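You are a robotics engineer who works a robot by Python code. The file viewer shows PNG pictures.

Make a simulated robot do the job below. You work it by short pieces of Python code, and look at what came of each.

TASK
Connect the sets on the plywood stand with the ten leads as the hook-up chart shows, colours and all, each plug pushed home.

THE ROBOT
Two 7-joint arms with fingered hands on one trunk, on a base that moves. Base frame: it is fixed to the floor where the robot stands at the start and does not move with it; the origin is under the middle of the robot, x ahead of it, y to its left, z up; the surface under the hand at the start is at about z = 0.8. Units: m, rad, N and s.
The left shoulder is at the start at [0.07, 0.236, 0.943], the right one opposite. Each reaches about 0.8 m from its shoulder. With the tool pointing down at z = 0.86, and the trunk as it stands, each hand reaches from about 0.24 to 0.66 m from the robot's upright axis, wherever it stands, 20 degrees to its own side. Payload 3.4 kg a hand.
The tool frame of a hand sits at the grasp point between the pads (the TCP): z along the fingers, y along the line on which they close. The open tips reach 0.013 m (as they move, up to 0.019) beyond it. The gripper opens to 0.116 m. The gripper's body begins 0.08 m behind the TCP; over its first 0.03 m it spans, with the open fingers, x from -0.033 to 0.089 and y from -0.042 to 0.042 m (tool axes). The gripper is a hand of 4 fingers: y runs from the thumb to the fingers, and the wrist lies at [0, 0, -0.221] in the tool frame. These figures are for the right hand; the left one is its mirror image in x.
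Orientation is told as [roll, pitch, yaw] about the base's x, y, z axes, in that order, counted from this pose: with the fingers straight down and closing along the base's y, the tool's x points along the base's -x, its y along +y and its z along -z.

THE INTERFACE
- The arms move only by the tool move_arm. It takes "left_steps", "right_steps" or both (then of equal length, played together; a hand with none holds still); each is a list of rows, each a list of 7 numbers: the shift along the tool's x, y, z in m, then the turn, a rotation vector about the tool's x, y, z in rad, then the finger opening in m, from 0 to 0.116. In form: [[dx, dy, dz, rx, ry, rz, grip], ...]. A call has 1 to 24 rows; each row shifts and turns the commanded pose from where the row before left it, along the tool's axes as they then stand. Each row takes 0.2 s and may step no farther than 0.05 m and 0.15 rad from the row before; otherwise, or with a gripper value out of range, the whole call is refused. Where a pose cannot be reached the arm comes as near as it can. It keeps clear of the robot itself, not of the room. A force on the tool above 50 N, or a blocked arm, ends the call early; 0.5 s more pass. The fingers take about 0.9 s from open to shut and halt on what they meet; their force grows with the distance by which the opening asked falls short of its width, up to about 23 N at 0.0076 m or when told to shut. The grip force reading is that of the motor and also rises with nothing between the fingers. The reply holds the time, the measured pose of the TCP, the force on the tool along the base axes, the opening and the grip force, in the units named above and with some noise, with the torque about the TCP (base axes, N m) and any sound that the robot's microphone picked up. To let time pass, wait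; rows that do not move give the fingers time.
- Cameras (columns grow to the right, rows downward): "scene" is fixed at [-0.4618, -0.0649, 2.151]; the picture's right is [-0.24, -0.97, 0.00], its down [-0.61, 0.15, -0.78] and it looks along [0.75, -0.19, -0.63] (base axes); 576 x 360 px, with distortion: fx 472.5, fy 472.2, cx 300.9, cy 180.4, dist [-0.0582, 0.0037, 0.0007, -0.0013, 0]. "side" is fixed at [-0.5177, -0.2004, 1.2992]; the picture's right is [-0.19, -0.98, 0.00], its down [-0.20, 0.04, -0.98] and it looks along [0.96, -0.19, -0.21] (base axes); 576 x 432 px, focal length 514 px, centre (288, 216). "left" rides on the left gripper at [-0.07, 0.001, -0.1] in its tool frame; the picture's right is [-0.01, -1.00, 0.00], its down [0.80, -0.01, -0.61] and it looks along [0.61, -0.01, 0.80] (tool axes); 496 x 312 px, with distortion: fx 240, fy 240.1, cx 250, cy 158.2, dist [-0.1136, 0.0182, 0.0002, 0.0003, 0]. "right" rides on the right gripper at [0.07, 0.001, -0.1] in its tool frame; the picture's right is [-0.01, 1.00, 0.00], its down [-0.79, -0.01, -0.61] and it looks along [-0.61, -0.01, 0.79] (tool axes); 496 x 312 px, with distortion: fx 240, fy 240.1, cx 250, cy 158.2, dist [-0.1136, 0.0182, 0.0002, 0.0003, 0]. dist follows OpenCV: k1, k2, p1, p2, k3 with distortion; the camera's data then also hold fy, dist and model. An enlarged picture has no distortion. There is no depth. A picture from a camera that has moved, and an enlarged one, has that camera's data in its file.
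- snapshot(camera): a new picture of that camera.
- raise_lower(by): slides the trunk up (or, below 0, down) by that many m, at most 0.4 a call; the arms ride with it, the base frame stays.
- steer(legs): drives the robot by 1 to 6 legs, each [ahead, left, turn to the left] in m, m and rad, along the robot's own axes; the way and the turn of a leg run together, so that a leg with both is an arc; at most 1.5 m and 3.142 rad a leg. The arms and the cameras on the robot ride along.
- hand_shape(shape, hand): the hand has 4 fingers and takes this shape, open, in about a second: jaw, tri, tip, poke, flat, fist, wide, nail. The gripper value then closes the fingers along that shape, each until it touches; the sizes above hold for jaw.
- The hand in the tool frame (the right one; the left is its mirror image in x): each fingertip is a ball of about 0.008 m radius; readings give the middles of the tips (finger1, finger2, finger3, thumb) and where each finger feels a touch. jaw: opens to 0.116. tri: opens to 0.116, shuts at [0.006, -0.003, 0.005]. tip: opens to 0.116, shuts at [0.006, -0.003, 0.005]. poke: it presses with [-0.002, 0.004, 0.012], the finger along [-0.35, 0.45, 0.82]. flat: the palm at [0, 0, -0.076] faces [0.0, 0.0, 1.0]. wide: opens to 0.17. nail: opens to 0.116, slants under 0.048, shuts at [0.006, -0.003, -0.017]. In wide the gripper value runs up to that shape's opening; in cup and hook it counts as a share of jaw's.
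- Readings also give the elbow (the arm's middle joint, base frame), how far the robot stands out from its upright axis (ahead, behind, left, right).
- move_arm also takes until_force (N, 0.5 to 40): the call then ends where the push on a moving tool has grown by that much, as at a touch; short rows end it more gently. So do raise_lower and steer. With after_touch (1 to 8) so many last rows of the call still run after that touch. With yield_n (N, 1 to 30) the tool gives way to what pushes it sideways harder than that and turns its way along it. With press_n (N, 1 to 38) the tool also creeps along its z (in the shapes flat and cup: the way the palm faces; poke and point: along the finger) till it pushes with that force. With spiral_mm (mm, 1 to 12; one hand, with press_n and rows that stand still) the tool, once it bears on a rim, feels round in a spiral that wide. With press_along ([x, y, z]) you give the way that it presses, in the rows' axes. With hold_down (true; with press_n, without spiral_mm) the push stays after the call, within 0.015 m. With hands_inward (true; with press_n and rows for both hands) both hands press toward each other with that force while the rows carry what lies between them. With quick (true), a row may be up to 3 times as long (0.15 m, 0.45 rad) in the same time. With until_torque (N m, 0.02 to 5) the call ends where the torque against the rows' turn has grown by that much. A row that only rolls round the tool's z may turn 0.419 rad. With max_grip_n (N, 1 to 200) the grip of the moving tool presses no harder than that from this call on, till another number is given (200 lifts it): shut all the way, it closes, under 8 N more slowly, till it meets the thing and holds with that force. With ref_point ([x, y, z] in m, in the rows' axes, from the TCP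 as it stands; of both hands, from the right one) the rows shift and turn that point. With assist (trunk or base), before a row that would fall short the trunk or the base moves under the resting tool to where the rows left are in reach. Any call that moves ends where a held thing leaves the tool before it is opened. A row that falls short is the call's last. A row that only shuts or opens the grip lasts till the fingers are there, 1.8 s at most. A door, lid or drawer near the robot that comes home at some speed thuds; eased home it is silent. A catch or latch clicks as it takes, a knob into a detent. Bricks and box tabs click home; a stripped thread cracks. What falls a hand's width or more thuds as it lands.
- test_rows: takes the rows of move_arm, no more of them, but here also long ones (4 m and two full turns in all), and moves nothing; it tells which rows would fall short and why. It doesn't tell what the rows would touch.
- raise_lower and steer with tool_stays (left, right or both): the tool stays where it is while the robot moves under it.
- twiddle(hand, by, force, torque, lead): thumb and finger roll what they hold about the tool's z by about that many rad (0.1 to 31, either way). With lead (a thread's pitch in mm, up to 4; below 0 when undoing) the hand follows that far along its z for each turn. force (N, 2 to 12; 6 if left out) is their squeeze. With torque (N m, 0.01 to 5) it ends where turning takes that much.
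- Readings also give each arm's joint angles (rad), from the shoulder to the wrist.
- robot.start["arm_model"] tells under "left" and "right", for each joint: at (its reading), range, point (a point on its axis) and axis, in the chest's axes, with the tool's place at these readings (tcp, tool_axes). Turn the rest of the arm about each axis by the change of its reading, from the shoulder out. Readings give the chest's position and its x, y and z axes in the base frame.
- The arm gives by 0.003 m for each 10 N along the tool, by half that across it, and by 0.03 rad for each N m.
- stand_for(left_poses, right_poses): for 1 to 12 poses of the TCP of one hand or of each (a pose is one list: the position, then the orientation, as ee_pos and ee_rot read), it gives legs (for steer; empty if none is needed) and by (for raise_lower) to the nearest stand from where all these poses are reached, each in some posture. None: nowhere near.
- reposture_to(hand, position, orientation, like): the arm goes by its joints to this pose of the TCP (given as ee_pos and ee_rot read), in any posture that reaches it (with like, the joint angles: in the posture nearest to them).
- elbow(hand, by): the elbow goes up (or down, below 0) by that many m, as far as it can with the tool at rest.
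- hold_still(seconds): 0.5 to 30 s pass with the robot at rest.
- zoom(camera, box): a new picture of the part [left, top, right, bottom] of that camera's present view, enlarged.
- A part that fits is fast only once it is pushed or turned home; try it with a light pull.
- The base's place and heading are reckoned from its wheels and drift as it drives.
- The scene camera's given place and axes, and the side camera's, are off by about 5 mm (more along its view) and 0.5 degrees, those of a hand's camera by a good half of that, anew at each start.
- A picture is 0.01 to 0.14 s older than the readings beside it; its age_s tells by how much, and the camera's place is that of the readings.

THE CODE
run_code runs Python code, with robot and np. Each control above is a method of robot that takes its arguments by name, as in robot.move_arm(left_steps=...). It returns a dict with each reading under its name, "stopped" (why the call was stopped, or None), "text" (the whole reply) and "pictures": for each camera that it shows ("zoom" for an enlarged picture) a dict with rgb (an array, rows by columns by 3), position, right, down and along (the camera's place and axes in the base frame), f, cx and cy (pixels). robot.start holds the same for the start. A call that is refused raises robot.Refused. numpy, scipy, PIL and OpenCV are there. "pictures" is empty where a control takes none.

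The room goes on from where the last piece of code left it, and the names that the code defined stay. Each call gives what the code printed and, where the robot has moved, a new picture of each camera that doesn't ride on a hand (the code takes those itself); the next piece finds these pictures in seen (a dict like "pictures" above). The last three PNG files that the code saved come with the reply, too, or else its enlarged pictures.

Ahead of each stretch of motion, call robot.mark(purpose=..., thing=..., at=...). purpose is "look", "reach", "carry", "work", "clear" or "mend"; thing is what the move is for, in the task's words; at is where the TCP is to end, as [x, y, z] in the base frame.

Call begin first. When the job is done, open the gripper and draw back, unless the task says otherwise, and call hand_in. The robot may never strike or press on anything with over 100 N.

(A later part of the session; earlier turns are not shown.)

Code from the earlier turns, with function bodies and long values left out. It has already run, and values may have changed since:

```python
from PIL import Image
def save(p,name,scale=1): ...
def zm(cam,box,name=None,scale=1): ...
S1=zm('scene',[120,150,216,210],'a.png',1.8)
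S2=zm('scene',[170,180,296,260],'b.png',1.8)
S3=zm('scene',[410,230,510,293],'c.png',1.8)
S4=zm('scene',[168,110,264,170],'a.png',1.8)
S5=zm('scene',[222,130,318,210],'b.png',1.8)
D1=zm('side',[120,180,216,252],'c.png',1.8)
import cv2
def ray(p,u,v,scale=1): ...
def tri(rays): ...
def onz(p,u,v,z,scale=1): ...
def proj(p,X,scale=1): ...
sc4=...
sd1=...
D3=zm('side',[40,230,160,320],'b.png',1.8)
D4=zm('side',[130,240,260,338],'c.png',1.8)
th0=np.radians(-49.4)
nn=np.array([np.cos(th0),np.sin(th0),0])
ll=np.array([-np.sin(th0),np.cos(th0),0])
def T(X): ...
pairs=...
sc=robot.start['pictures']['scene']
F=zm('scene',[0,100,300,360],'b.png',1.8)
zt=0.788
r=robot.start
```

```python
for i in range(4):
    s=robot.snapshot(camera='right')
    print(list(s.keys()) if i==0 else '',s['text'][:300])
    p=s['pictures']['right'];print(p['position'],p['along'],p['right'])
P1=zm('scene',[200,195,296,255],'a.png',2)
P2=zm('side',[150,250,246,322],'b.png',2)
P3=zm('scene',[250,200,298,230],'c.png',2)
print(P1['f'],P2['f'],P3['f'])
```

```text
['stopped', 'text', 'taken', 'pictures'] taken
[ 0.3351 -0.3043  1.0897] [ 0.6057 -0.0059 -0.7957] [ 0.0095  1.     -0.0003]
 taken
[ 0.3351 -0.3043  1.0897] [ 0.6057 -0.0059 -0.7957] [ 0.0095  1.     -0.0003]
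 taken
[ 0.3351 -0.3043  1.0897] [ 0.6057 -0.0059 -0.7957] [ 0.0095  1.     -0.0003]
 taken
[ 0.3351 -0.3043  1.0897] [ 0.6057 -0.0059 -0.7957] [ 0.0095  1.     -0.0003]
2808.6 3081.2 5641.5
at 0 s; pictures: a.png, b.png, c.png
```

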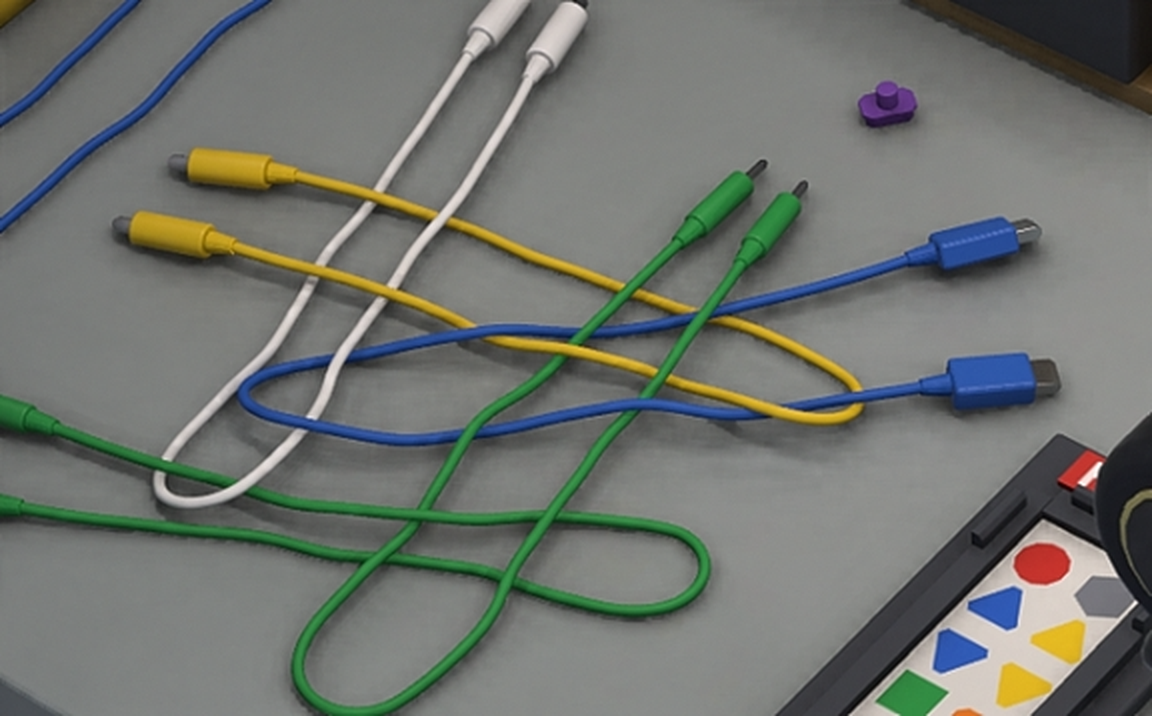

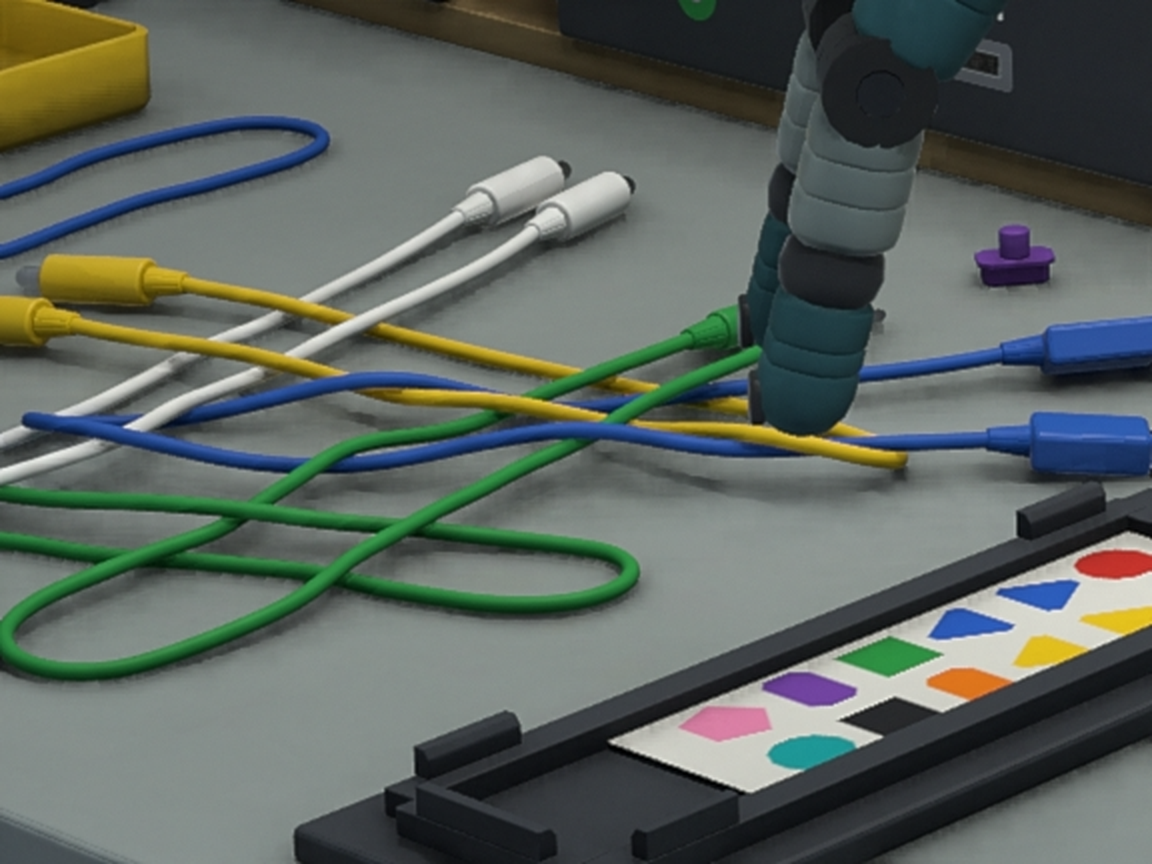

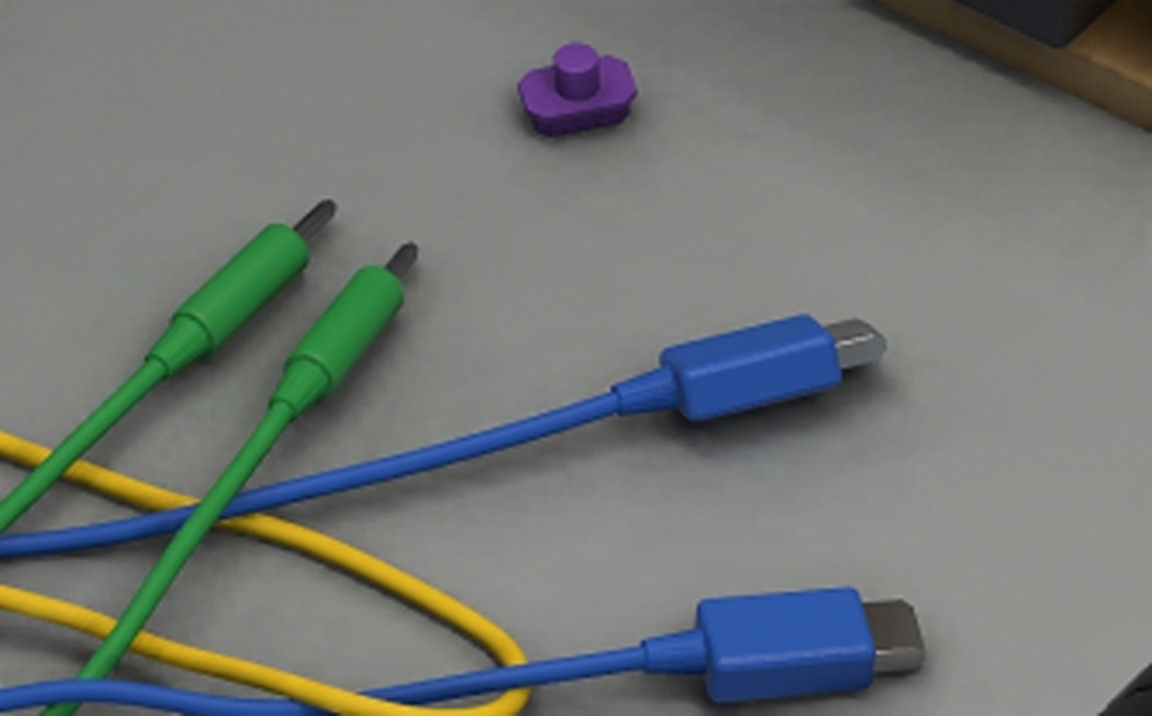

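```python
robot.mark(purpose='reach',thing='first lead plug',at=[1.25,-0.05,1.0])
r=robot.hand_shape(shape='tip',hand='left')
print(r['text'])
s=robot.snapshot(camera='left');save(s['pictures']['left'],'a.png',2)
zm('scene',[110,220,206,310],'b.png',1.8)
```

```text
t: 0.9
left_ee_pos: [0.5049, 0.1441, 1.0098]
left_ee_rot: [0.002, 0.003, -0.001]
left_wrist_force: [1.1, 0.7, 0.0]
left_wrist_torque: [0.02, -0.01, -0.02]
left_finger_gap: 0.116
left_gripper_force: 0.1
left_shape: tip
left_fingertips: [[-0.0189, 0.0656, 0.0054], [0.0192, 0.0657, 0.0046], [0.0193, -0.0664, 0.0057], [-0.0187, -0.0656, 0.005]]
left_joint angles: [2.168, 0.382, -1.588, 1.058, -1.164, 2.012, -0.81]
left_elbow: [0.2903, 0.3117, 1.0945]
right_ee_pos: [0.4044, -0.303, 0.9892]
right_ee_rot: [-0.001, 0.0, 0.001]
right_wrist_force: [-0.3, -0.9, 0.4]
right_wrist_torque: [0.03, 0.02, 0.0]
right_finger_gap: 0.1158
right_gripper_force: 0.1
right_shape: jaw
right_fingertips: [[0.0189, 0.0659, 0.0052], [-0.0195, 0.0659, 0.0052], [-0.0196, -0.0661, 0.0049], [0.0192, -0.0661, 0.0045]]
right_joint angles: [2.471, 1.019, -1.855, 1.658, 2.091, -2.014, -0.881]
right_elbow: [0.1781, -0.4587, 1.0708]
trunk travel left (down, up): [-0.45, 0.49]
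robot x, y, heading: [0.0007, 0.002, 0.001]
stands out: [0.601, 0.263, 0.376, 0.525]
chest position: [0.0023, -0.0003, 0.9431]
chest axes: [[1.0, 0.0, -0.0027], [0.0, 1.0, 0.0007], [0.0027, -0.0007, 1.0]]
at 1 s; pictures: scene, side, a.png, b.png
```

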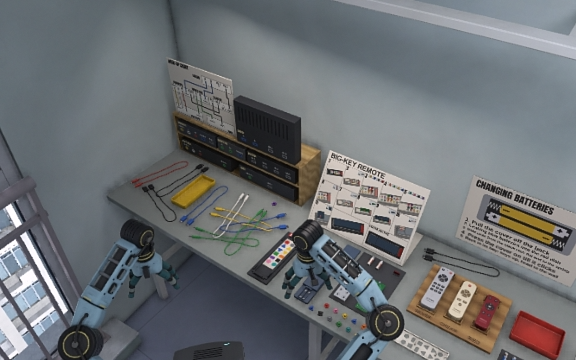

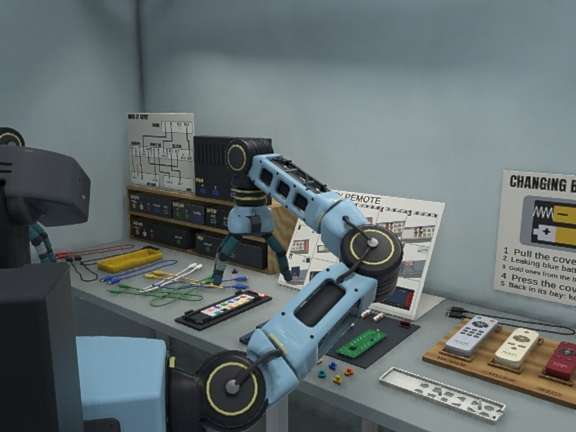

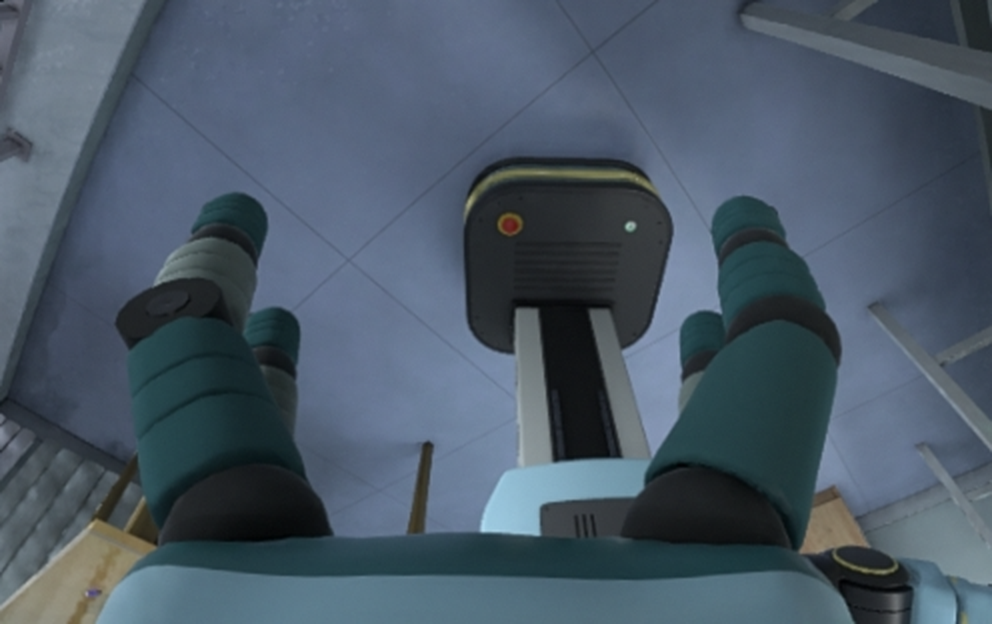

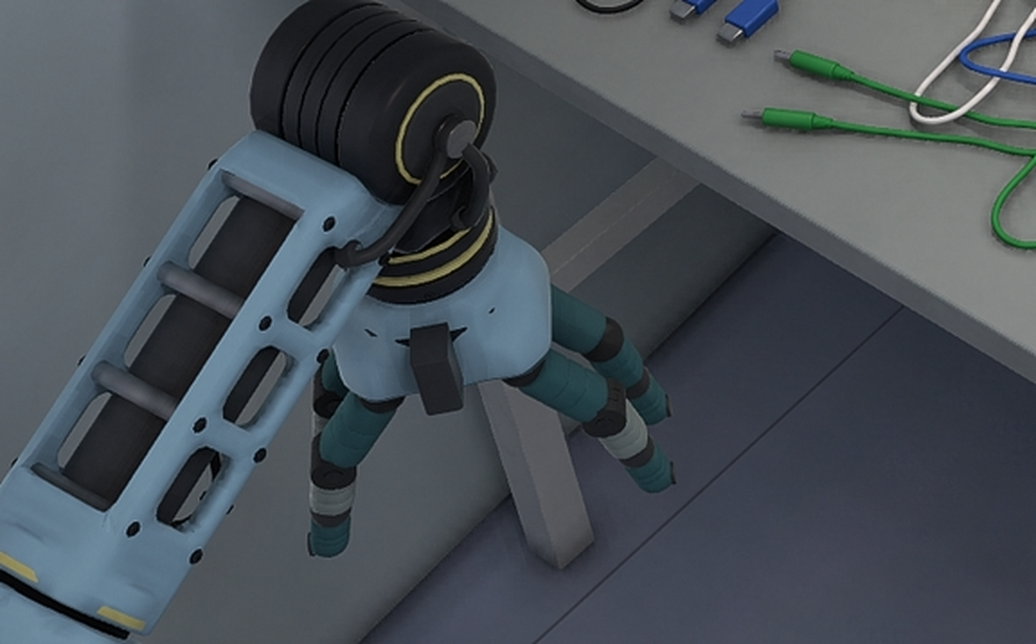

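```python
from scipy.spatial.transform import Rotation as Rot
R0=np.diag([-1.,1,-1])
def rpy2R(rpy): return Rot.from_euler('xyz',rpy).as_matrix()@R0
def R2rpy(R): return Rot.from_matrix(R@R0.T).as_euler('xyz')
def pose(r,h): return np.array(r[h+'_ee_pos']),rpy2R(r[h+'_ee_rot'])
from PIL import ImageDraw
def overlay(p,pts,name,scale=1.8,col='red'):
    im=Image.fromarray(np.asarray(p['rgb']).astype(np.uint8));im=im.resize((int(im.width*scale),int(im.height*scale)),Image.LANCZOS)
    d=ImageDraw.Draw(im)
    for k,X in pts.items():
        u,v=proj(p,X,scale);d.ellipse([u-3,v-3,u+3,v+3],outline=col);d.text((u+4,v-4),str(k),fill=col)
    im.save(name)
for h,box,nm in (('left',[100,230,196,310],'a.png'),('right',[265,230,361,310],'b.png')):
    p,R=pose(r,h)
    pts={str(q):p+R@np.array(q) for q in ([.033,0,-.1],[.089,0,-.1],[-.07,0,-.1],[0,0,-.221],[.019,.066,.005],[.019,-.066,.005],[-.019,.066,.005],[-.019,-.066,.005])}
    overlay(zm('scene',box),pts,nm)
overlay(zm('side',[200,130,320,300]),pts,'c.png')
```

```text
at 1 s; pictures: a.png, b.png, c.png
```

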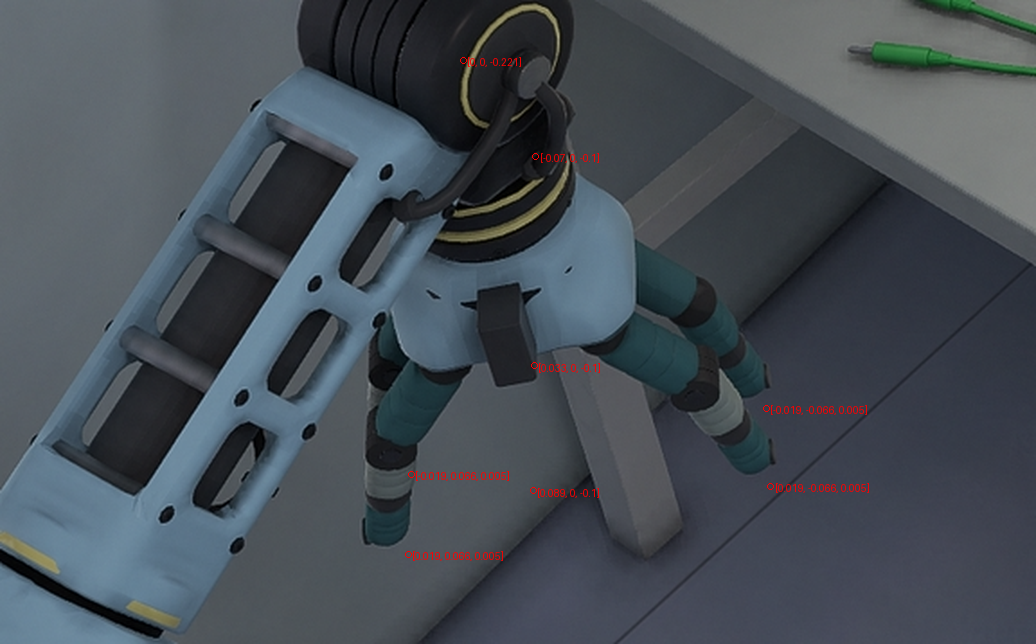

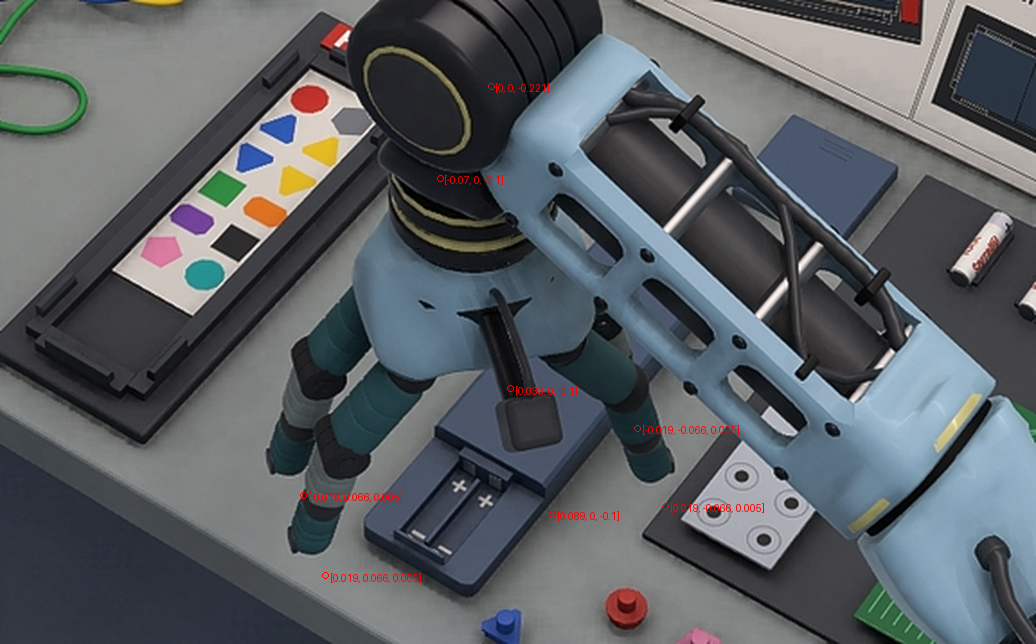

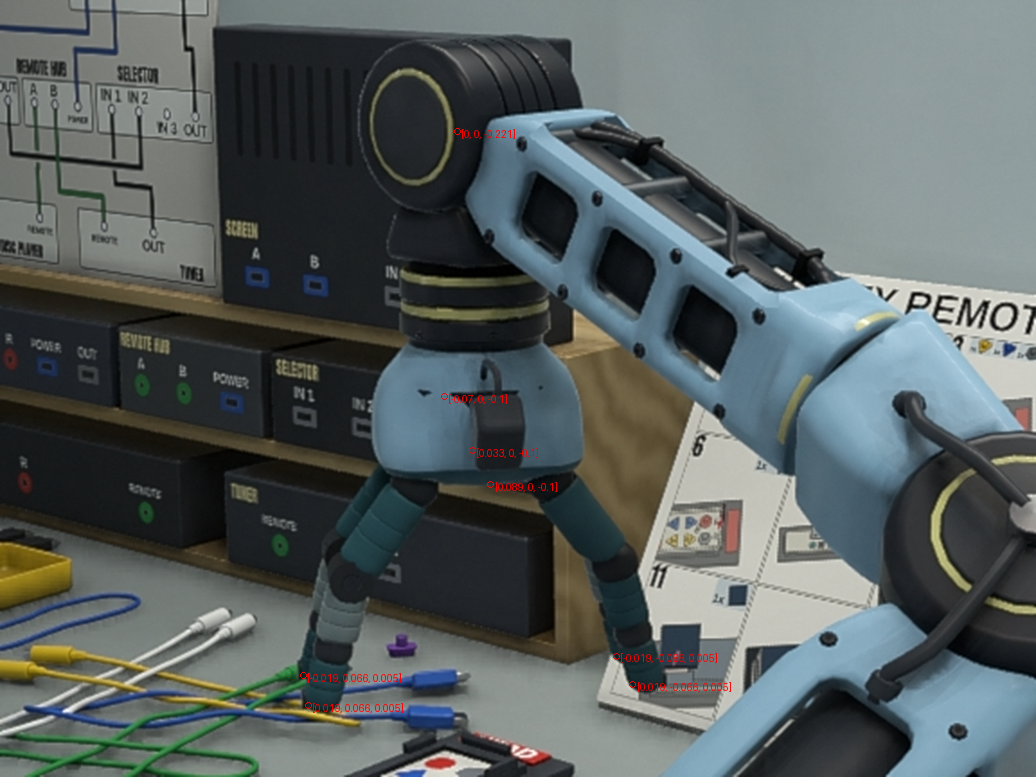

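```python
AM=robot.start['arm_model']
from scipy.optimize import least_squares
def rv(v): return Rot.from_rotvec(v).as_matrix()
def fk(h,q,full=False):
    m=AM[h];R=np.eye(3);t=np.zeros(3);pts=[];axs=[]
    for i in range(7):
        a=np.array(m['axis'][i]);a=a/np.linalg.norm(a);p=np.array(m['point'][i])
        pts.append(R@p+t);axs.append(R@a)
        Ri=rv(a*(q[i]-m['at'][i]));ti=p-Ri@p
        t=R@ti+t;R=R@Ri
    P=R@np.array(m['tcp'])+t;RR=R@np.array(m['tool_axes']).T
    return (P,RR,np.array(pts),np.array(axs)) if full else (P,RR)
def ik(h,P,R,q0,it=60):
    lo,hi=np.array(AM[h]['range']).T;q=np.array(q0,float)
    for k in range(it):
        p,r_,pts,axs=fk(h,q,True)
        e=np.r_[P-p,0.3*Rot.from_matrix(R@r_.T).as_rotvec()]
        if np.linalg.norm(e)<2e-4: break
        J=np.vstack([np.cross(axs,p-pts).T,0.3*axs.T])
        free=np.ones(7,bool)
        for _ in range(3):
            Jf=J*free
            dq=Jf.T@np.linalg.solve(Jf@Jf.T+1e-4*np.eye(6),e)
            bad=((q+dq>hi-0.03)&(dq>0))|((q+dq<lo+0.03)&(dq<0))
            if not (bad&free).any(): break
            free&=~bad
        s=np.abs(dq).max()
        if s>0.3: dq*=0.3/s
        q=np.clip(q+dq,lo+0.03,hi-0.03)
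    return q,np.linalg.norm(e)
Z=np.array([0,0,1.])
def toolR(h,yaw,tilt):
    d=np.array([np.cos(yaw),np.sin(yaw),0])
    z=-np.cos(tilt)*Z+np.sin(tilt)*d;x=np.cos(tilt)*d+np.sin(tilt)*Z
    if h=='right':x=-x
    return np.column_stack([x,np.cross(z,x),z])
print(fk('left',r['left_joint angles']))
targets={'dV':(0.95,1.157,0.835,0),'cV':(0.95,1.165,0.938,0),'dM':(.95,.91,.835,0),'tO':(.95,.64,.835,0),'sO':(.95,.545,.938,0),'S2':(.95,.56,1.04,0),'SA':(.95,.766,1.04,0),
'red':(.665,1.18,.81,160),'blkA':(.67,1.1,.81,65),'blkB':(.92,1.05,.81,-5),'bluA':(.627,.81,.81,183),'grnA':(.58,.71,.81,115),'yel':(.72,.74,.81,115),'wh':(.877,.71,.81,20),'grnB':(.86,.58,.81,10),'bluB':(.83,.46,.81,-50)}
rng=np.random.default_rng(0)
def sols(h,P,R,n=14,branch=None):
    lo,hi=np.array(AM[h]['range']).T;out=[]
    for k in range(n):
        q0=np.array(AM[h]['at'])+rng.normal(0,.5,7);q0[0]-=0.5;q0[6]=rng.uniform(-2.5,2.5)
        if branch is not None and np.sign(q0[5])!=branch: q0[5]*=-1;q0[4]+=np.pi*(1 if q0[4]<0 else -1)
        q,e=ik(h,P,R,np.clip(q0,lo,hi))
        if e<1e-3 and (branch is None or np.sign(q[5])==branch): out.append(q)
    return out
import time
t0=time.time()
for base in [(0.30,0.68,1.15)]:
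    print(base)
    for k,(n_,l_,z_,yw) in targets.items():
        P=np.array([n_-base[0],l_-base[1],z_-base[2]]);R=toolR('left',np.radians(yw),np.radians(32))
        ss=sols('left',P,R,10,-1)
        w=P-0.221*R[:,2]
        print(k,len(ss),'d',round(np.linalg.norm(w-np.array([.0675,.2368,0])),3),(np.round(ss[0],2),np.round(fk('left',ss[0],True)[2][3]+base,2)) if ss else '')
print(time.time()-t0)
```

```text
(array([0.4993, 0.145 , 0.0679]), array([[-1.    ,  0.0024,  0.0027],
       [ 0.0024,  1.    ,  0.0006],
       [-0.0027,  0.0006, -1.    ]]))
(0.3, 0.68, 1.15)
dV 10 d 0.539 (array([ 1.26,  0.97, -1.49,  0.96,  1.53, -0.77, -1.59]), array([0.54, 1.13, 1.1 ]))
cV 9 d 0.528 (array([ 1.56,  1.04, -1.64,  1.05,  1.6 , -0.94, -1.56]), array([0.53, 1.14, 1.15]))
dM 9 d 0.483 (array([ 1.84,  0.5 , -2.46,  1.38,  1.41, -0.54, -0.48]), array([0.61, 1.03, 1.2 ]))
tO 8 d 0.556 (array([ 1.43, -0.13, -1.86,  0.78,  1.15, -0.99, -0.43]), array([0.63, 0.85, 1.11]))
sO 0 d 0.596 
S2 0 d 0.592 
SA 9 d 0.495 (array([ 1.94,  0.34, -1.88,  1.3 ,  1.49, -1.16, -0.58]), array([0.62, 0.98, 1.24]))
red 6 d 0.489 (array([ 1.4 ,  1.17, -1.84,  1.33,  1.51, -1.7 ,  1.4 ]), array([0.5 , 1.16, 1.12]))
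blkA 3 d 0.305 (array([ 1.43,  1.45, -1.99,  2.24,  0.68, -1.43,  0.58]), array([0.42, 1.19, 1.13]))
blkB 6 d 0.484 (array([ 1.26,  1.03, -1.61,  1.37,  1.25, -0.71, -1.16]), array([0.53, 1.14, 1.1 ]))
bluA 4 d 0.418 (array([ 1.46,  0.64, -1.91,  1.73,  1.93, -1.44,  2.62]), array([0.6 , 1.06, 1.12]))
grnA 6 d 0.436 (array([ 1.36,  0.02, -1.86,  1.64,  1.62, -1.78,  2.11]), array([0.63, 0.9 , 1.09]))
yel 4 d 0.515 (array([ 1.73, -0.2 , -2.39,  1.16,  2.14, -1.46,  1.53]), array([0.63, 0.84, 1.17]))
wh 9 d 0.494 (array([ 1.83, -0.16, -2.5 ,  1.31,  1.49, -0.85,  0.36]), array([0.63, 0.86, 1.2 ]))
grnB 7 d 0.541 (array([ 1.38, -0.26, -1.88,  0.93,  0.98, -1.21,  0.03]), array([0.62, 0.82, 1.09]))
bluB 5 d 0.555 (array([ 1.21, -0.31, -1.61,  0.79,  1.1 , -0.85, -1.23]), array([0.6 , 0.81, 1.06]))
3.0876235961914062
at 1 s; pictures: none, as the robot has not moved
```

```python
robot.mark(purpose='reach',thing='green lead plug',at=[0.505,0.144,1.245])
r=robot.raise_lower(by=0.235)
print(r['chest position'],r['left_ee_pos'],r['stopped'])
ch=np.array(r['chest position'])
P=np.array([0.33,0.14,-0.13]);R=toolR('left',0,np.radians(5))
for br in (-1,1):
    for q in sols('left',P,R,12,br): print(br,np.round(q,2),np.round(fk('left',q,True)[2][3],2))
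```

```text
[0.0032, -0.0013, 1.1785] [0.5059, 0.1445, 1.2424] None
-1 [ 2.    0.92 -1.65  2.35  1.86 -1.57 -0.15] [0.24 0.44 0.08]
-1 [ 1.73  0.91 -1.38  2.35  1.78 -1.71 -0.11] [0.25 0.43 0.04]
at 4 s; pictures: scene, side
```

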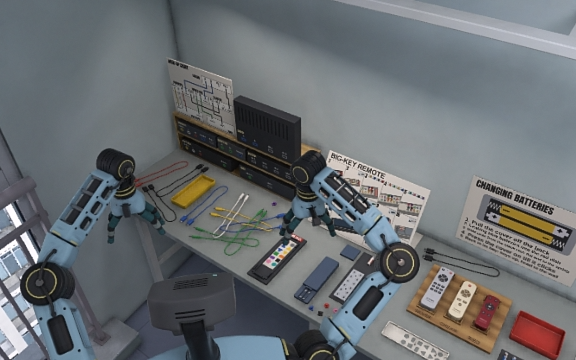

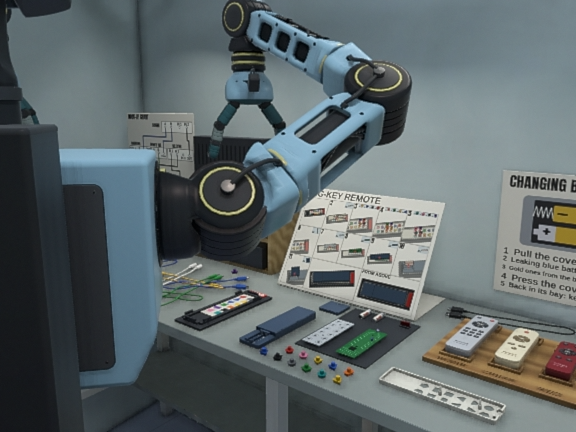

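```python
REF1=zm('scene',[140,150,260,240]);REF2=zm('scene',[230,185,326,260]);REF3=zm('side',[200,250,296,322])
P=np.array([0.36,0.14,-0.13]);R=toolR('left',0,np.radians(5))
q,e=ik('left',P,R,[1.9,0.8,-1.7,2.2,1.8,-1.55,-0.15]);print(q,e,fk('left',q,True)[2][3])
robot.mark(purpose='reach',thing='green lead plug',at=list(map(float,P+ch)))
try:
    r=robot.reposture_to(hand='left',position=list(map(float,P+ch)),orientation=list(map(float,R2rpy(R))),like=list(map(float,q)))
    print(r['text'])
except robot.Refused as ex: print('refused',ex)
```

```text
[ 1.9613  0.8843 -1.6455  2.2423  1.823  -1.579  -0.2191] 1.2491648866395359e-05 [0.2488 0.4303 0.0729]
t: 8.8
left_ee_pos: [0.364, 0.1381, 1.0494]
left_ee_rot: [-0.003, 0.084, -3.142]
left_wrist_force: [-0.1, -0.4, -0.8]
left_wrist_torque: [0.0, -0.01, -0.01]
left_finger_gap: 0.1161
left_gripper_force: 0.0
left_shape: tip
left_fingertips: [[-0.0189, 0.0656, 0.0054], [0.0192, 0.0657, 0.0046], [0.0193, -0.0664, 0.0057], [-0.0187, -0.0656, 0.005]]
left_joint angles: [1.915, 0.883, -1.592, 2.244, 1.808, -1.609, -0.206]
left_elbow: [0.257, 0.4289, 1.2449]
right_ee_pos: [0.4054, -0.3036, 1.2238]
right_ee_rot: [-0.001, 0.0, 0.001]
right_wrist_force: [-1.1, -0.5, 0.1]
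right_wrist_torque: [-0.03, -0.01, -0.01]
right_finger_gap: 0.1158
right_gripper_force: 0.0
right_shape: jaw
right_fingertips: [[0.0189, 0.0659, 0.0052], [-0.0195, 0.0659, 0.0052], [-0.0196, -0.0661, 0.0049], [0.0192, -0.0661, 0.0045]]
right_joint angles: [2.473, 1.021, -1.861, 1.663, 2.093, -2.009, -0.881]
right_elbow: [0.1791, -0.4568, 1.3028]
trunk travel left (down, up): [-0.685, 0.255]
robot x, y, heading: [0.0007, 0.002, 0.001]
stands out: [0.456, 0.263, 0.49, 0.525]
chest position: [0.0023, -0.0007, 1.1779]
chest axes: [[1.0, 0.0, -0.0023], [0.0, 1.0, 0.0004], [0.0023, -0.0004, 1.0]]
at 9 s; pictures: scene, side, 032_zoom.png, 033_zoom.png, 034_zoom.png
```

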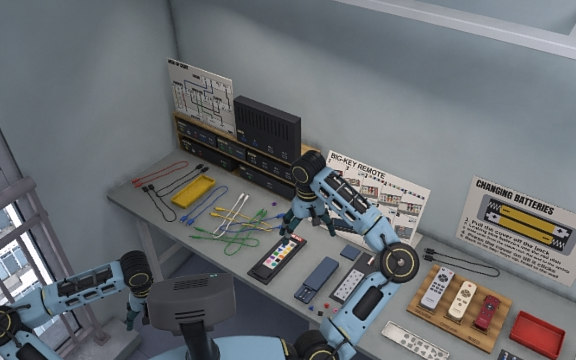

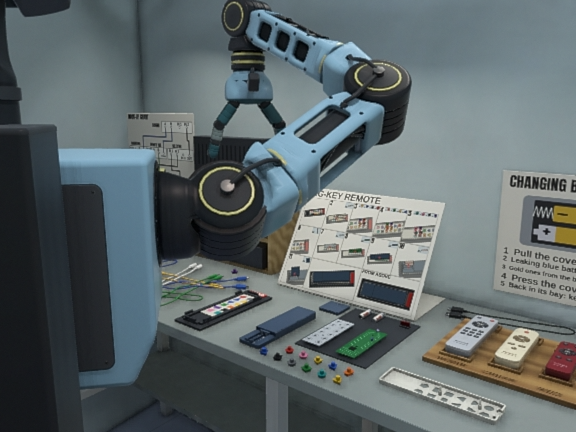

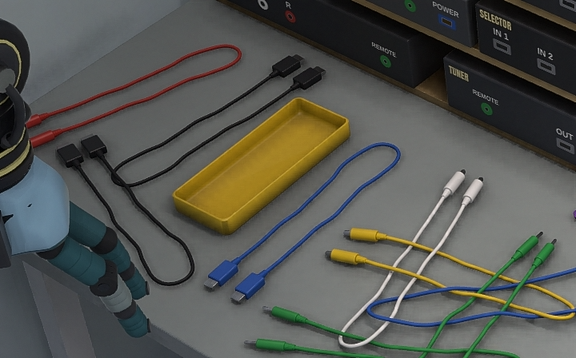

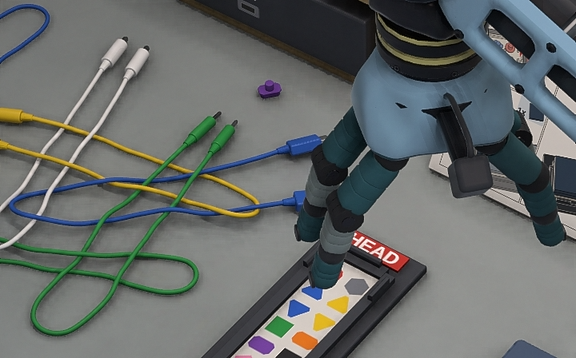

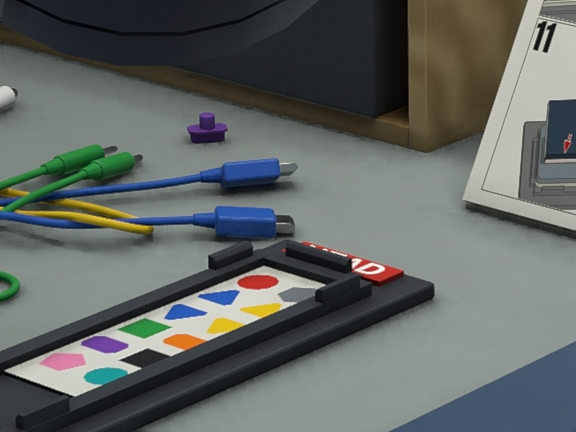

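```python
def arc_to(r,xy,hd):
    x,y,h=r['robot x, y, heading'];w=hd-h
    D=np.array(xy[:2])-[x,y];c,s=np.cos(h),np.sin(h);D=np.array([c*D[0]+s*D[1],-s*D[0]+c*D[1]])
    if abs(w)<1e-4: return [float(D[0]),float(D[1]),float(w)]
    M=np.array([[np.sin(w),-(1-np.cos(w))],[1-np.cos(w),np.sin(w)]])/w
    v=np.linalg.solve(M,D);return [float(v[0]),float(v[1]),float(w)]
leg=arc_to(r,0.34*nn+0.65*ll,th0);print(leg)
robot.mark(purpose='reach',thing='leads in front of the plywood stand',at=list(map(float,0.70*nn+0.79*ll+1.05*Z)))
r=robot.steer(legs=[leg]);print(r['text'])
x,y,h=r['robot x, y, heading'];print(T(np.array([x,y,0])),np.degrees(h))
def rot180(p,name,scale=2):
    im=Image.fromarray(np.asarray(p['rgb']).astype(np.uint8));im=im.resize((int(im.width*scale),int(im.height*scale)),Image.LANCZOS).rotate(180);im.save(name)
s=robot.snapshot(camera='left');L0=s['pictures']['left'];rot180(L0,'a.png')
s=robot.snapshot(camera='right');rot180(s['pictures']['right'],'b.png')
```

```text
[0.5993645248602995, 0.46021075089498453, -0.8631926504851988]
t: 12.8
left_ee_pos: [1.0631, -0.0189, 1.048]
left_ee_rot: [-0.002, 0.084, 2.299]
left_wrist_force: [0.7, -0.2, -0.2]
left_wrist_torque: [0.02, 0.0, 0.0]
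left_finger_gap: 0.1161
left_gripper_force: 0.1
left_shape: tip
left_fingertips: [[-0.0189, 0.0656, 0.0054], [0.0192, 0.0657, 0.0046], [0.0193, -0.0664, 0.0057], [-0.0187, -0.0656, 0.005]]
left_joint angles: [1.916, 0.887, -1.59, 2.251, 1.81, -1.611, -0.202]
left_elbow: [1.2057, 0.2572, 1.244]
right_ee_pos: [0.7613, -0.3435, 1.2244]
right_ee_rot: [0.0, 0.003, -0.844]
right_wrist_force: [-0.2, -0.9, 0.2]
right_wrist_torque: [-0.01, 0.04, -0.01]
right_finger_gap: 0.1158
right_gripper_force: 0.0
right_shape: jaw
right_fingertips: [[0.0189, 0.0659, 0.0052], [-0.0195, 0.0659, 0.0052], [-0.0196, -0.0661, 0.0049], [0.0192, -0.0661, 0.0045]]
right_joint angles: [2.477, 1.021, -1.859, 1.665, 2.094, -2.012, -0.878]
right_elbow: [0.498, -0.275, 1.3029]
trunk travel left (down, up): [-0.685, 0.255]
robot x, y, heading: [0.7176, 0.1625, -0.842]
stands out: [0.456, 0.263, 0.492, 0.524]
chest position: [0.7207, 0.1586, 1.1794]
chest axes: [[0.6645, -0.7472, -0.0032], [0.7472, 0.6645, -0.0006], [0.0026, -0.002, 1.0]]
cut short: leg 1
[0.3436 0.6506 0.    ] -48.24304635001531
at 13 s; pictures: scene, side, a.png, b.png
```

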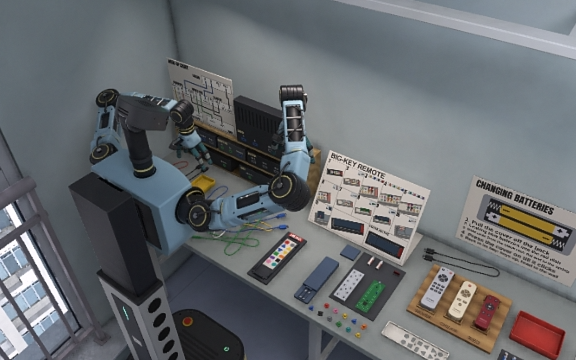

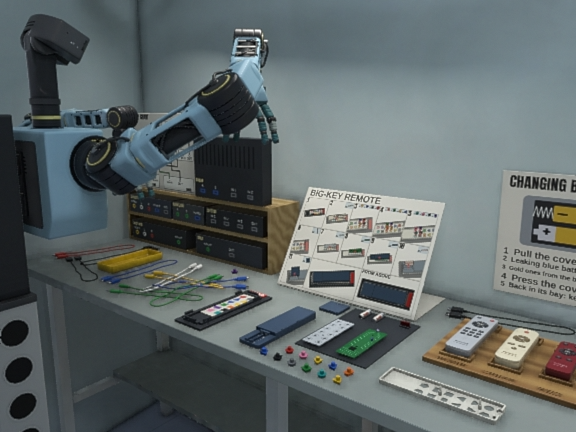

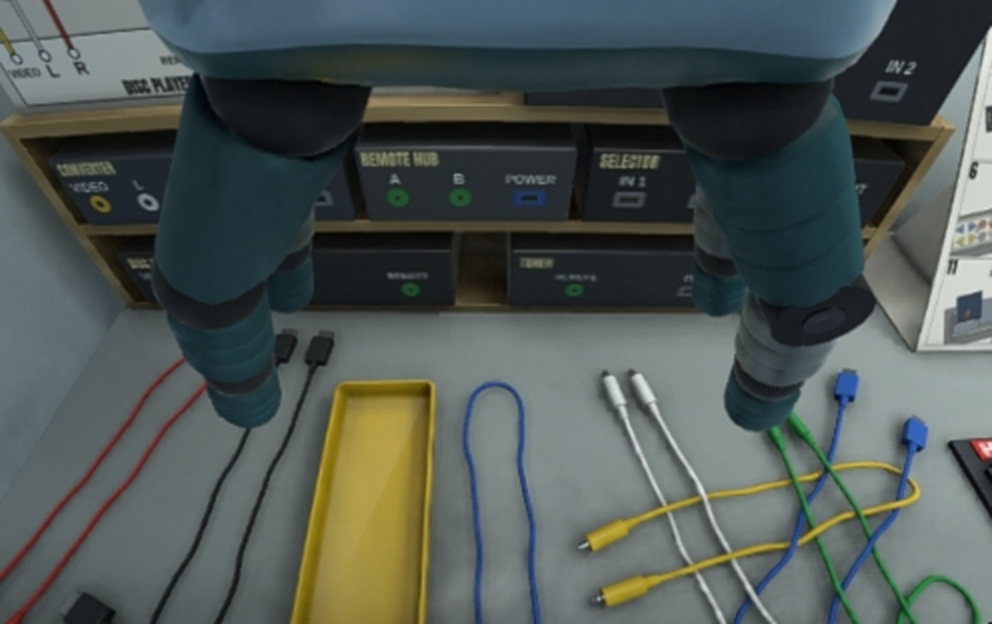

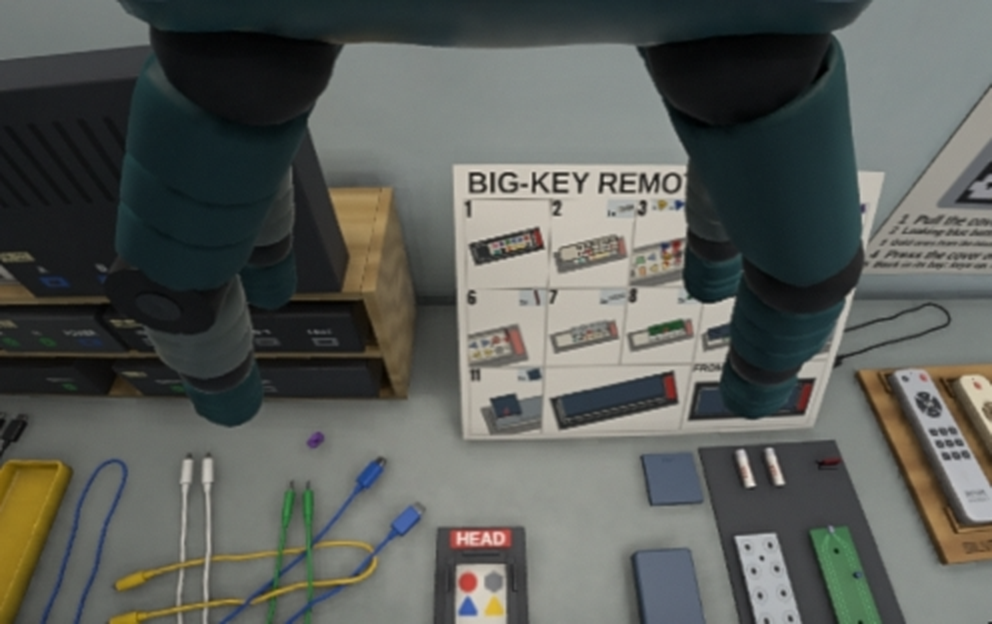

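```python
print(r['stopped'])
def camintool(p,r,h):
    P,R=pose(r,h)
    return R.T@(p['position']-P),R.T@p['right'],R.T@p['down'],R.T@p['along']
print(camintool(robot.start['pictures']['left'],robot.start,'left'))
print(camintool(L0,r,'left'))
print(camintool(robot.start['pictures']['right'],robot.start,'right'))
print(camintool(s['pictures']['right'],r,'right'))
z=zm('left',[150,130,350,255]);print({a:(b if a!='rgb' else b.shape) for a,b in z.items()});rot180(z,'a.png',2)
zm('side',[0,300,260,432],'b.png',1.8)
```

```text
None
(array([-0.0671,  0.0027, -0.0995]), array([-0.0112, -1.    ,  0.0008]), array([ 0.7965, -0.0095, -0.6046]), array([ 0.6046, -0.0061,  0.7965]))
(array([-0.0705,  0.0023, -0.1003]), array([-0.0078, -1.    ,  0.0018]), array([ 0.7941, -0.0073, -0.6076]), array([ 0.6076, -0.0034,  0.7942]))
(array([ 0.0692, -0.0017, -0.1008]), array([-0.0105,  1.    , -0.0007]), array([-0.7956, -0.0089, -0.6057]), array([-0.6057, -0.0057,  0.7957]))
(array([ 0.0693,  0.0007, -0.0999]), array([-0.0079,  0.9999,  0.0014]), array([-0.7937, -0.0054, -0.6082]), array([-0.6082, -0.0058,  0.7938]))
{'position': array([1.0089, 0.0382, 1.142 ]), 'right': array([ 0.7412,  0.6714, -0.0005]), 'down': array([ 0.4973, -0.5485,  0.6721]), 'along': array([ 0.451 , -0.4983, -0.7404]), 'f': 572.1, 'cx': 248.0, 'cy': 70.0, 'age_s': 0.025, 'rgb': (312, 496, 3)}
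at 13 s; pictures: a.png, b.png
```

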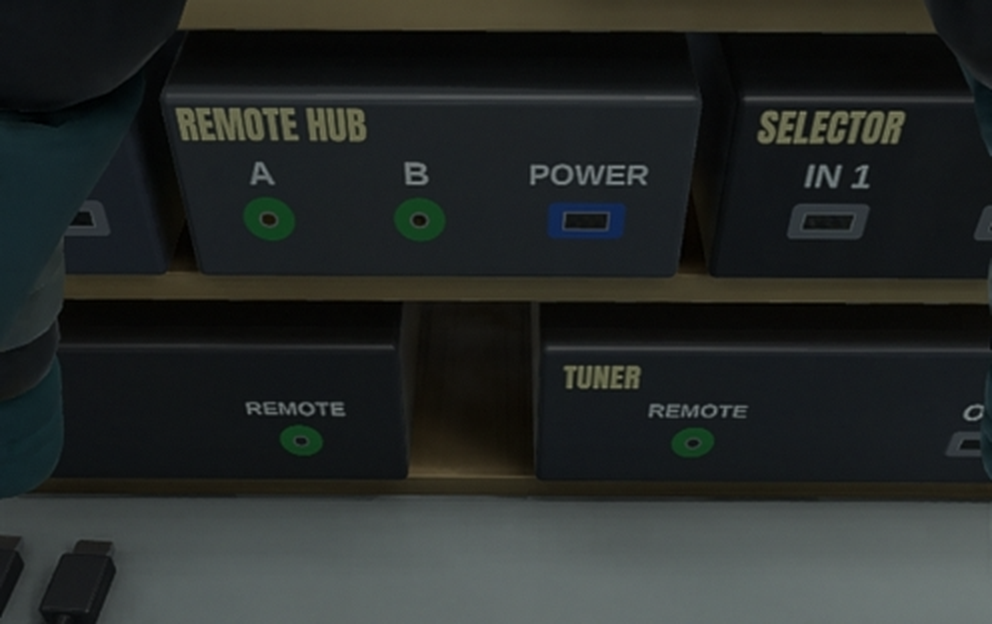

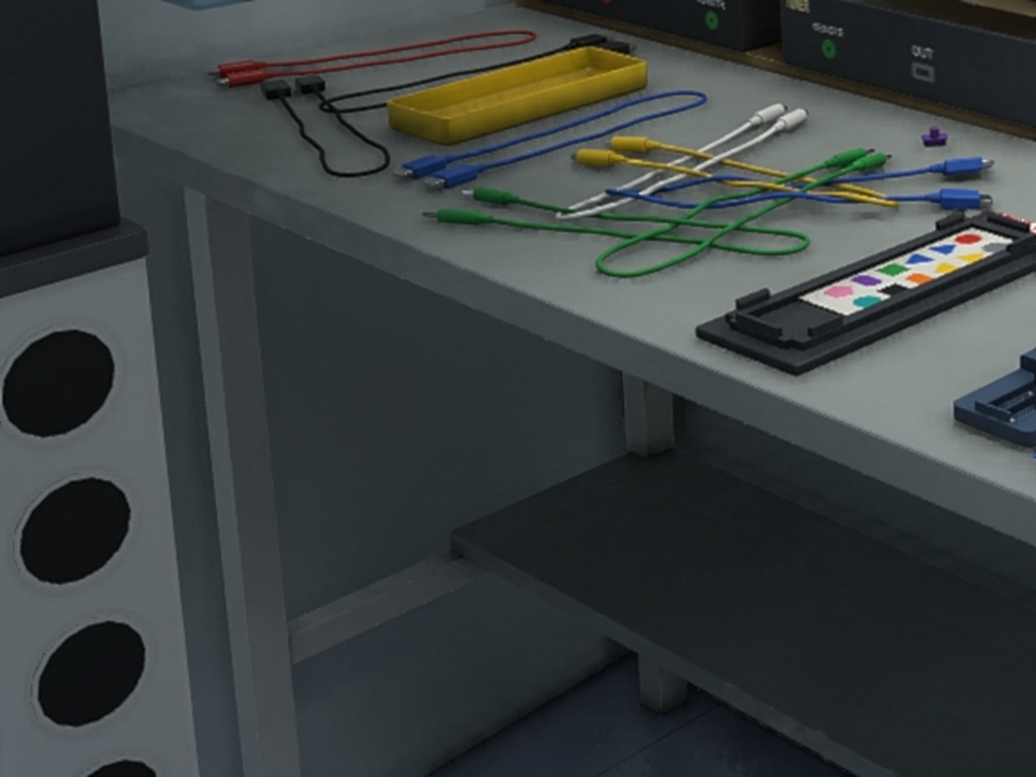

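```python
RT=np.array([nn,ll,Z])
def toT(p,cam):
    q=dict(p);q['cam']=cam
    for k in ('position','right','down','along'): q[k]=RT@np.array(p[k],float)
    for k in ('right','down','along'): q[k]/=np.linalg.norm(q[k])
    return q
def proj(p,X):
    r_=np.asarray(X,float)-p['position']
    x=(r_@p['right'])/(r_@p['along']);y=(r_@p['down'])/(r_@p['along'])
    if p.get('dist') is not None:
        k1,k2,p1,p2,k3=p['dist'];r2=x*x+y*y;f=1+k1*r2+k2*r2*r2
        x,y=x*f+2*p1*x*y+p2*(r2+2*x*x),y*f+p1*(r2+2*y*y)+2*p2*x*y
    return np.stack([p['cx']+p['f']*x,p['cy']+p.get('fy',p['f'])*y],-1)
def ray(p,u,v,scale=1):
    u/=scale;v/=scale
    if p.get('dist') is not None:
        K=np.array([[p['f'],0,p['cx']],[0,p.get('fy',p['f']),p['cy']],[0,0,1]])
        x,y=cv2.undistortPoints(np.array([[[u,v]]],float),K,np.array(p['dist'],float))[0,0]
    else: x=(u-p['cx'])/p['f']; y=(v-p['cy'])/p['f']
    d=p['along']+x*p['right']+y*p['down']
    return p['position'],d/np.linalg.norm(d)
def flip(p):
    q=dict(p);H,W=p['rgb'].shape[:2];q['rgb']=np.ascontiguousarray(p['rgb'][::-1,::-1]);q['right']=-p['right'];q['down']=-p['down'];q['cx']=W-p['cx'];q['cy']=H-p['cy']
    if p.get('dist') is not None:
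        d=np.array(p['dist'],float);d[2:4]*=-1;q['dist']=d
    return q
CAL={c:np.zeros(6) for c in ('left','right','side','scene')}   # shift and turn in the camera's own axes
def applycal(p,c):
    q=dict(p);M=np.column_stack([p['right'],p['down'],p['along']])
    q['position']=p['position']+M@c[:3];M=M@rv(c[3:]);q['right'],q['down'],q['along']=M.T
    return q
def prep(raw,cam):
    q=toT(raw,cam);r0={k:q[k] for k in q if k!='rgb'}
    q=applycal(q,CAL[cam])
    if cam in('left','right'): q=flip(q)
    q['raw']=r0
    return q
def snap(cam): return prep(robot.snapshot(camera=cam)['pictures'][cam],cam)
def zoomb(cam,box): return prep(robot.zoom(camera=cam,box=[float(b) for b in box])['pictures']['zoom'],cam)
def zoomat(full,X,k=6):
    H,W=full['rgb'].shape[:2];u,v=proj(full,X)
    if full['cam'] in('left','right'): u,v=W-u,H-v
    w,h=W/k,H/k;u=np.clip(u,w/2,W-w/2);v=np.clip(v,h/2,H-h/2)
    return zoomb(full['cam'],[round(u-w/2),round(v-h/2),round(u+w/2),round(v+h/2)])
def rawuv(p,uv):
    if p['cam'] in('left','right'):
        H,W=p['rgb'].shape[:2];return np.array([W-uv[0],H-uv[1]])
    return np.array(uv)
def warp(p,C,a,b,ha,hb,res):
    A=np.arange(-round(ha/res),round(ha/res)+1)*res;B=np.arange(-round(hb/res),round(hb/res)+1)*res
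    G=np.asarray(C)[None,None]+A[None,:,None]*np.asarray(a)+B[:,None,None]*np.asarray(b)
    uv=proj(p,G).astype(np.float32)-0.5
    return cv2.remap(np.asarray(p['rgb']).astype(np.uint8),uv[...,0],uv[...,1],cv2.INTER_CUBIC)
EX,EY=np.array([1.,0,0]),np.array([0,1.,0])
def sockfind(p,C,search=0.012,hw=(0.0125,0.011)):
    res=0.0002;w,h=int(hw[0]/res),int(hw[1]/res);S=int(search/res)
    im=warp(p,C,-EY,-Z,(w+S+2)*res,(h+S+2)*res,res);g=cv2.GaussianBlur(im.astype(np.float32),(0,0),1.2)
    g=g-cv2.GaussianBlur(g,(0,0),14)
    cy,cx=g.shape[0]//2,g.shape[1]//2
    def sc_(i,j):
        a=g[cy+i-h:cy+i+h+1,cx+j-w:cx+j+w+1];b=a[::-1,::-1];return float((a*b).sum()/(a*a).sum())
    best=max(((sc_(i,j),i,j) for i in range(-S,S+1,2) for j in range(-S,S+1,2)))
    best=max(((sc_(i,j),i,j) for i in range(best[1]-1,best[1]+2) for j in range(best[2]-1,best[2]+2)))
    s0,i,j=best
    def par(a,b,c): return 0.5*(a-c)/(a-2*b+c) if (a-2*b+c)<0 else 0
    di,dj=par(sc_(i-1,j),s0,sc_(i+1,j)),par(sc_(i,j-1),s0,sc_(i,j+1))
    X=np.asarray(C)-EY*(j+dj)*res-Z*(i+di)*res
    return X,s0
def onn(p,u,v,n,scale=1):
    o,d=ray(p,u,v,scale);return o+d*(n-o[0])/d[0]
SK={k:np.array([0.968,*v]) for k,v in {'cV':(1.1651,.928),'cL':(1.1193,.928),'cR':(1.073,.928),'cP':(1.0236,.928),'cO':(.9709,.928),'hA':(.9056,.928),'hB':(.8556,.928),'hP':(.8012,.928),'s1':(.722,.928),'dV':(1.1567,.8247),'dL':(1.1104,.8247),'dR':(1.0641,.8247),'dM':(.909,.8247),'SA':(.7663,1.0275)}.items()}
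S5t=prep(S5,'scene');S4t=prep(S4,'scene')
off=SK['s1']-onn(S5t,386,255,.968,1.8)
for k,(u,v) in {'s2':(476,295),'s3':(569,337),'sO':(663,379),'tM':(356,381),'tO':(515,456),'SB':(397,113),'S1':(522,168),'S2':(635,216)}.items():
    SK[k]=onn(S5t,u,v,.968,1.8)+off;print(k,SK[k])
def show(p,name,pts=None,scale=2,lines=None,gain=1):
    im=Image.fromarray(np.clip(np.asarray(p['rgb'])*float(gain),0,255).astype(np.uint8));im=im.resize((int(im.width*scale),int(im.height*scale)),Image.LANCZOS)
    d=ImageDraw.Draw(im)
    for k,X in (pts or {}).items():
        u,v=proj(p,X)*scale;d.ellipse([u-2,v-2,u+2,v+2],outline='red');d.text((u+4,v-4),str(k),fill='red')
    for L in (lines or []):
        d.line([tuple(x) for x in proj(p,np.array(L))*scale],fill='magenta')
    im.save(name)
Lf=snap('left');show(Lf,'a.png',SK)
Df=snap('side');show(zoomb('side',[120,165,280,285]),'b.png',SK,1.8)
```

```text
s2 [0.968  0.6595 0.9286]
s3 [0.968  0.5967 0.9287]
sO [0.968  0.535  0.9291]
tM [0.968  0.7523 0.8266]
tO [0.968  0.6384 0.8271]
SB [0.968  0.7063 1.0273]
S1 [0.968  0.6231 1.0266]
S2 [0.968  0.5505 1.0271]
at 13 s; pictures: a.png, b.png
```

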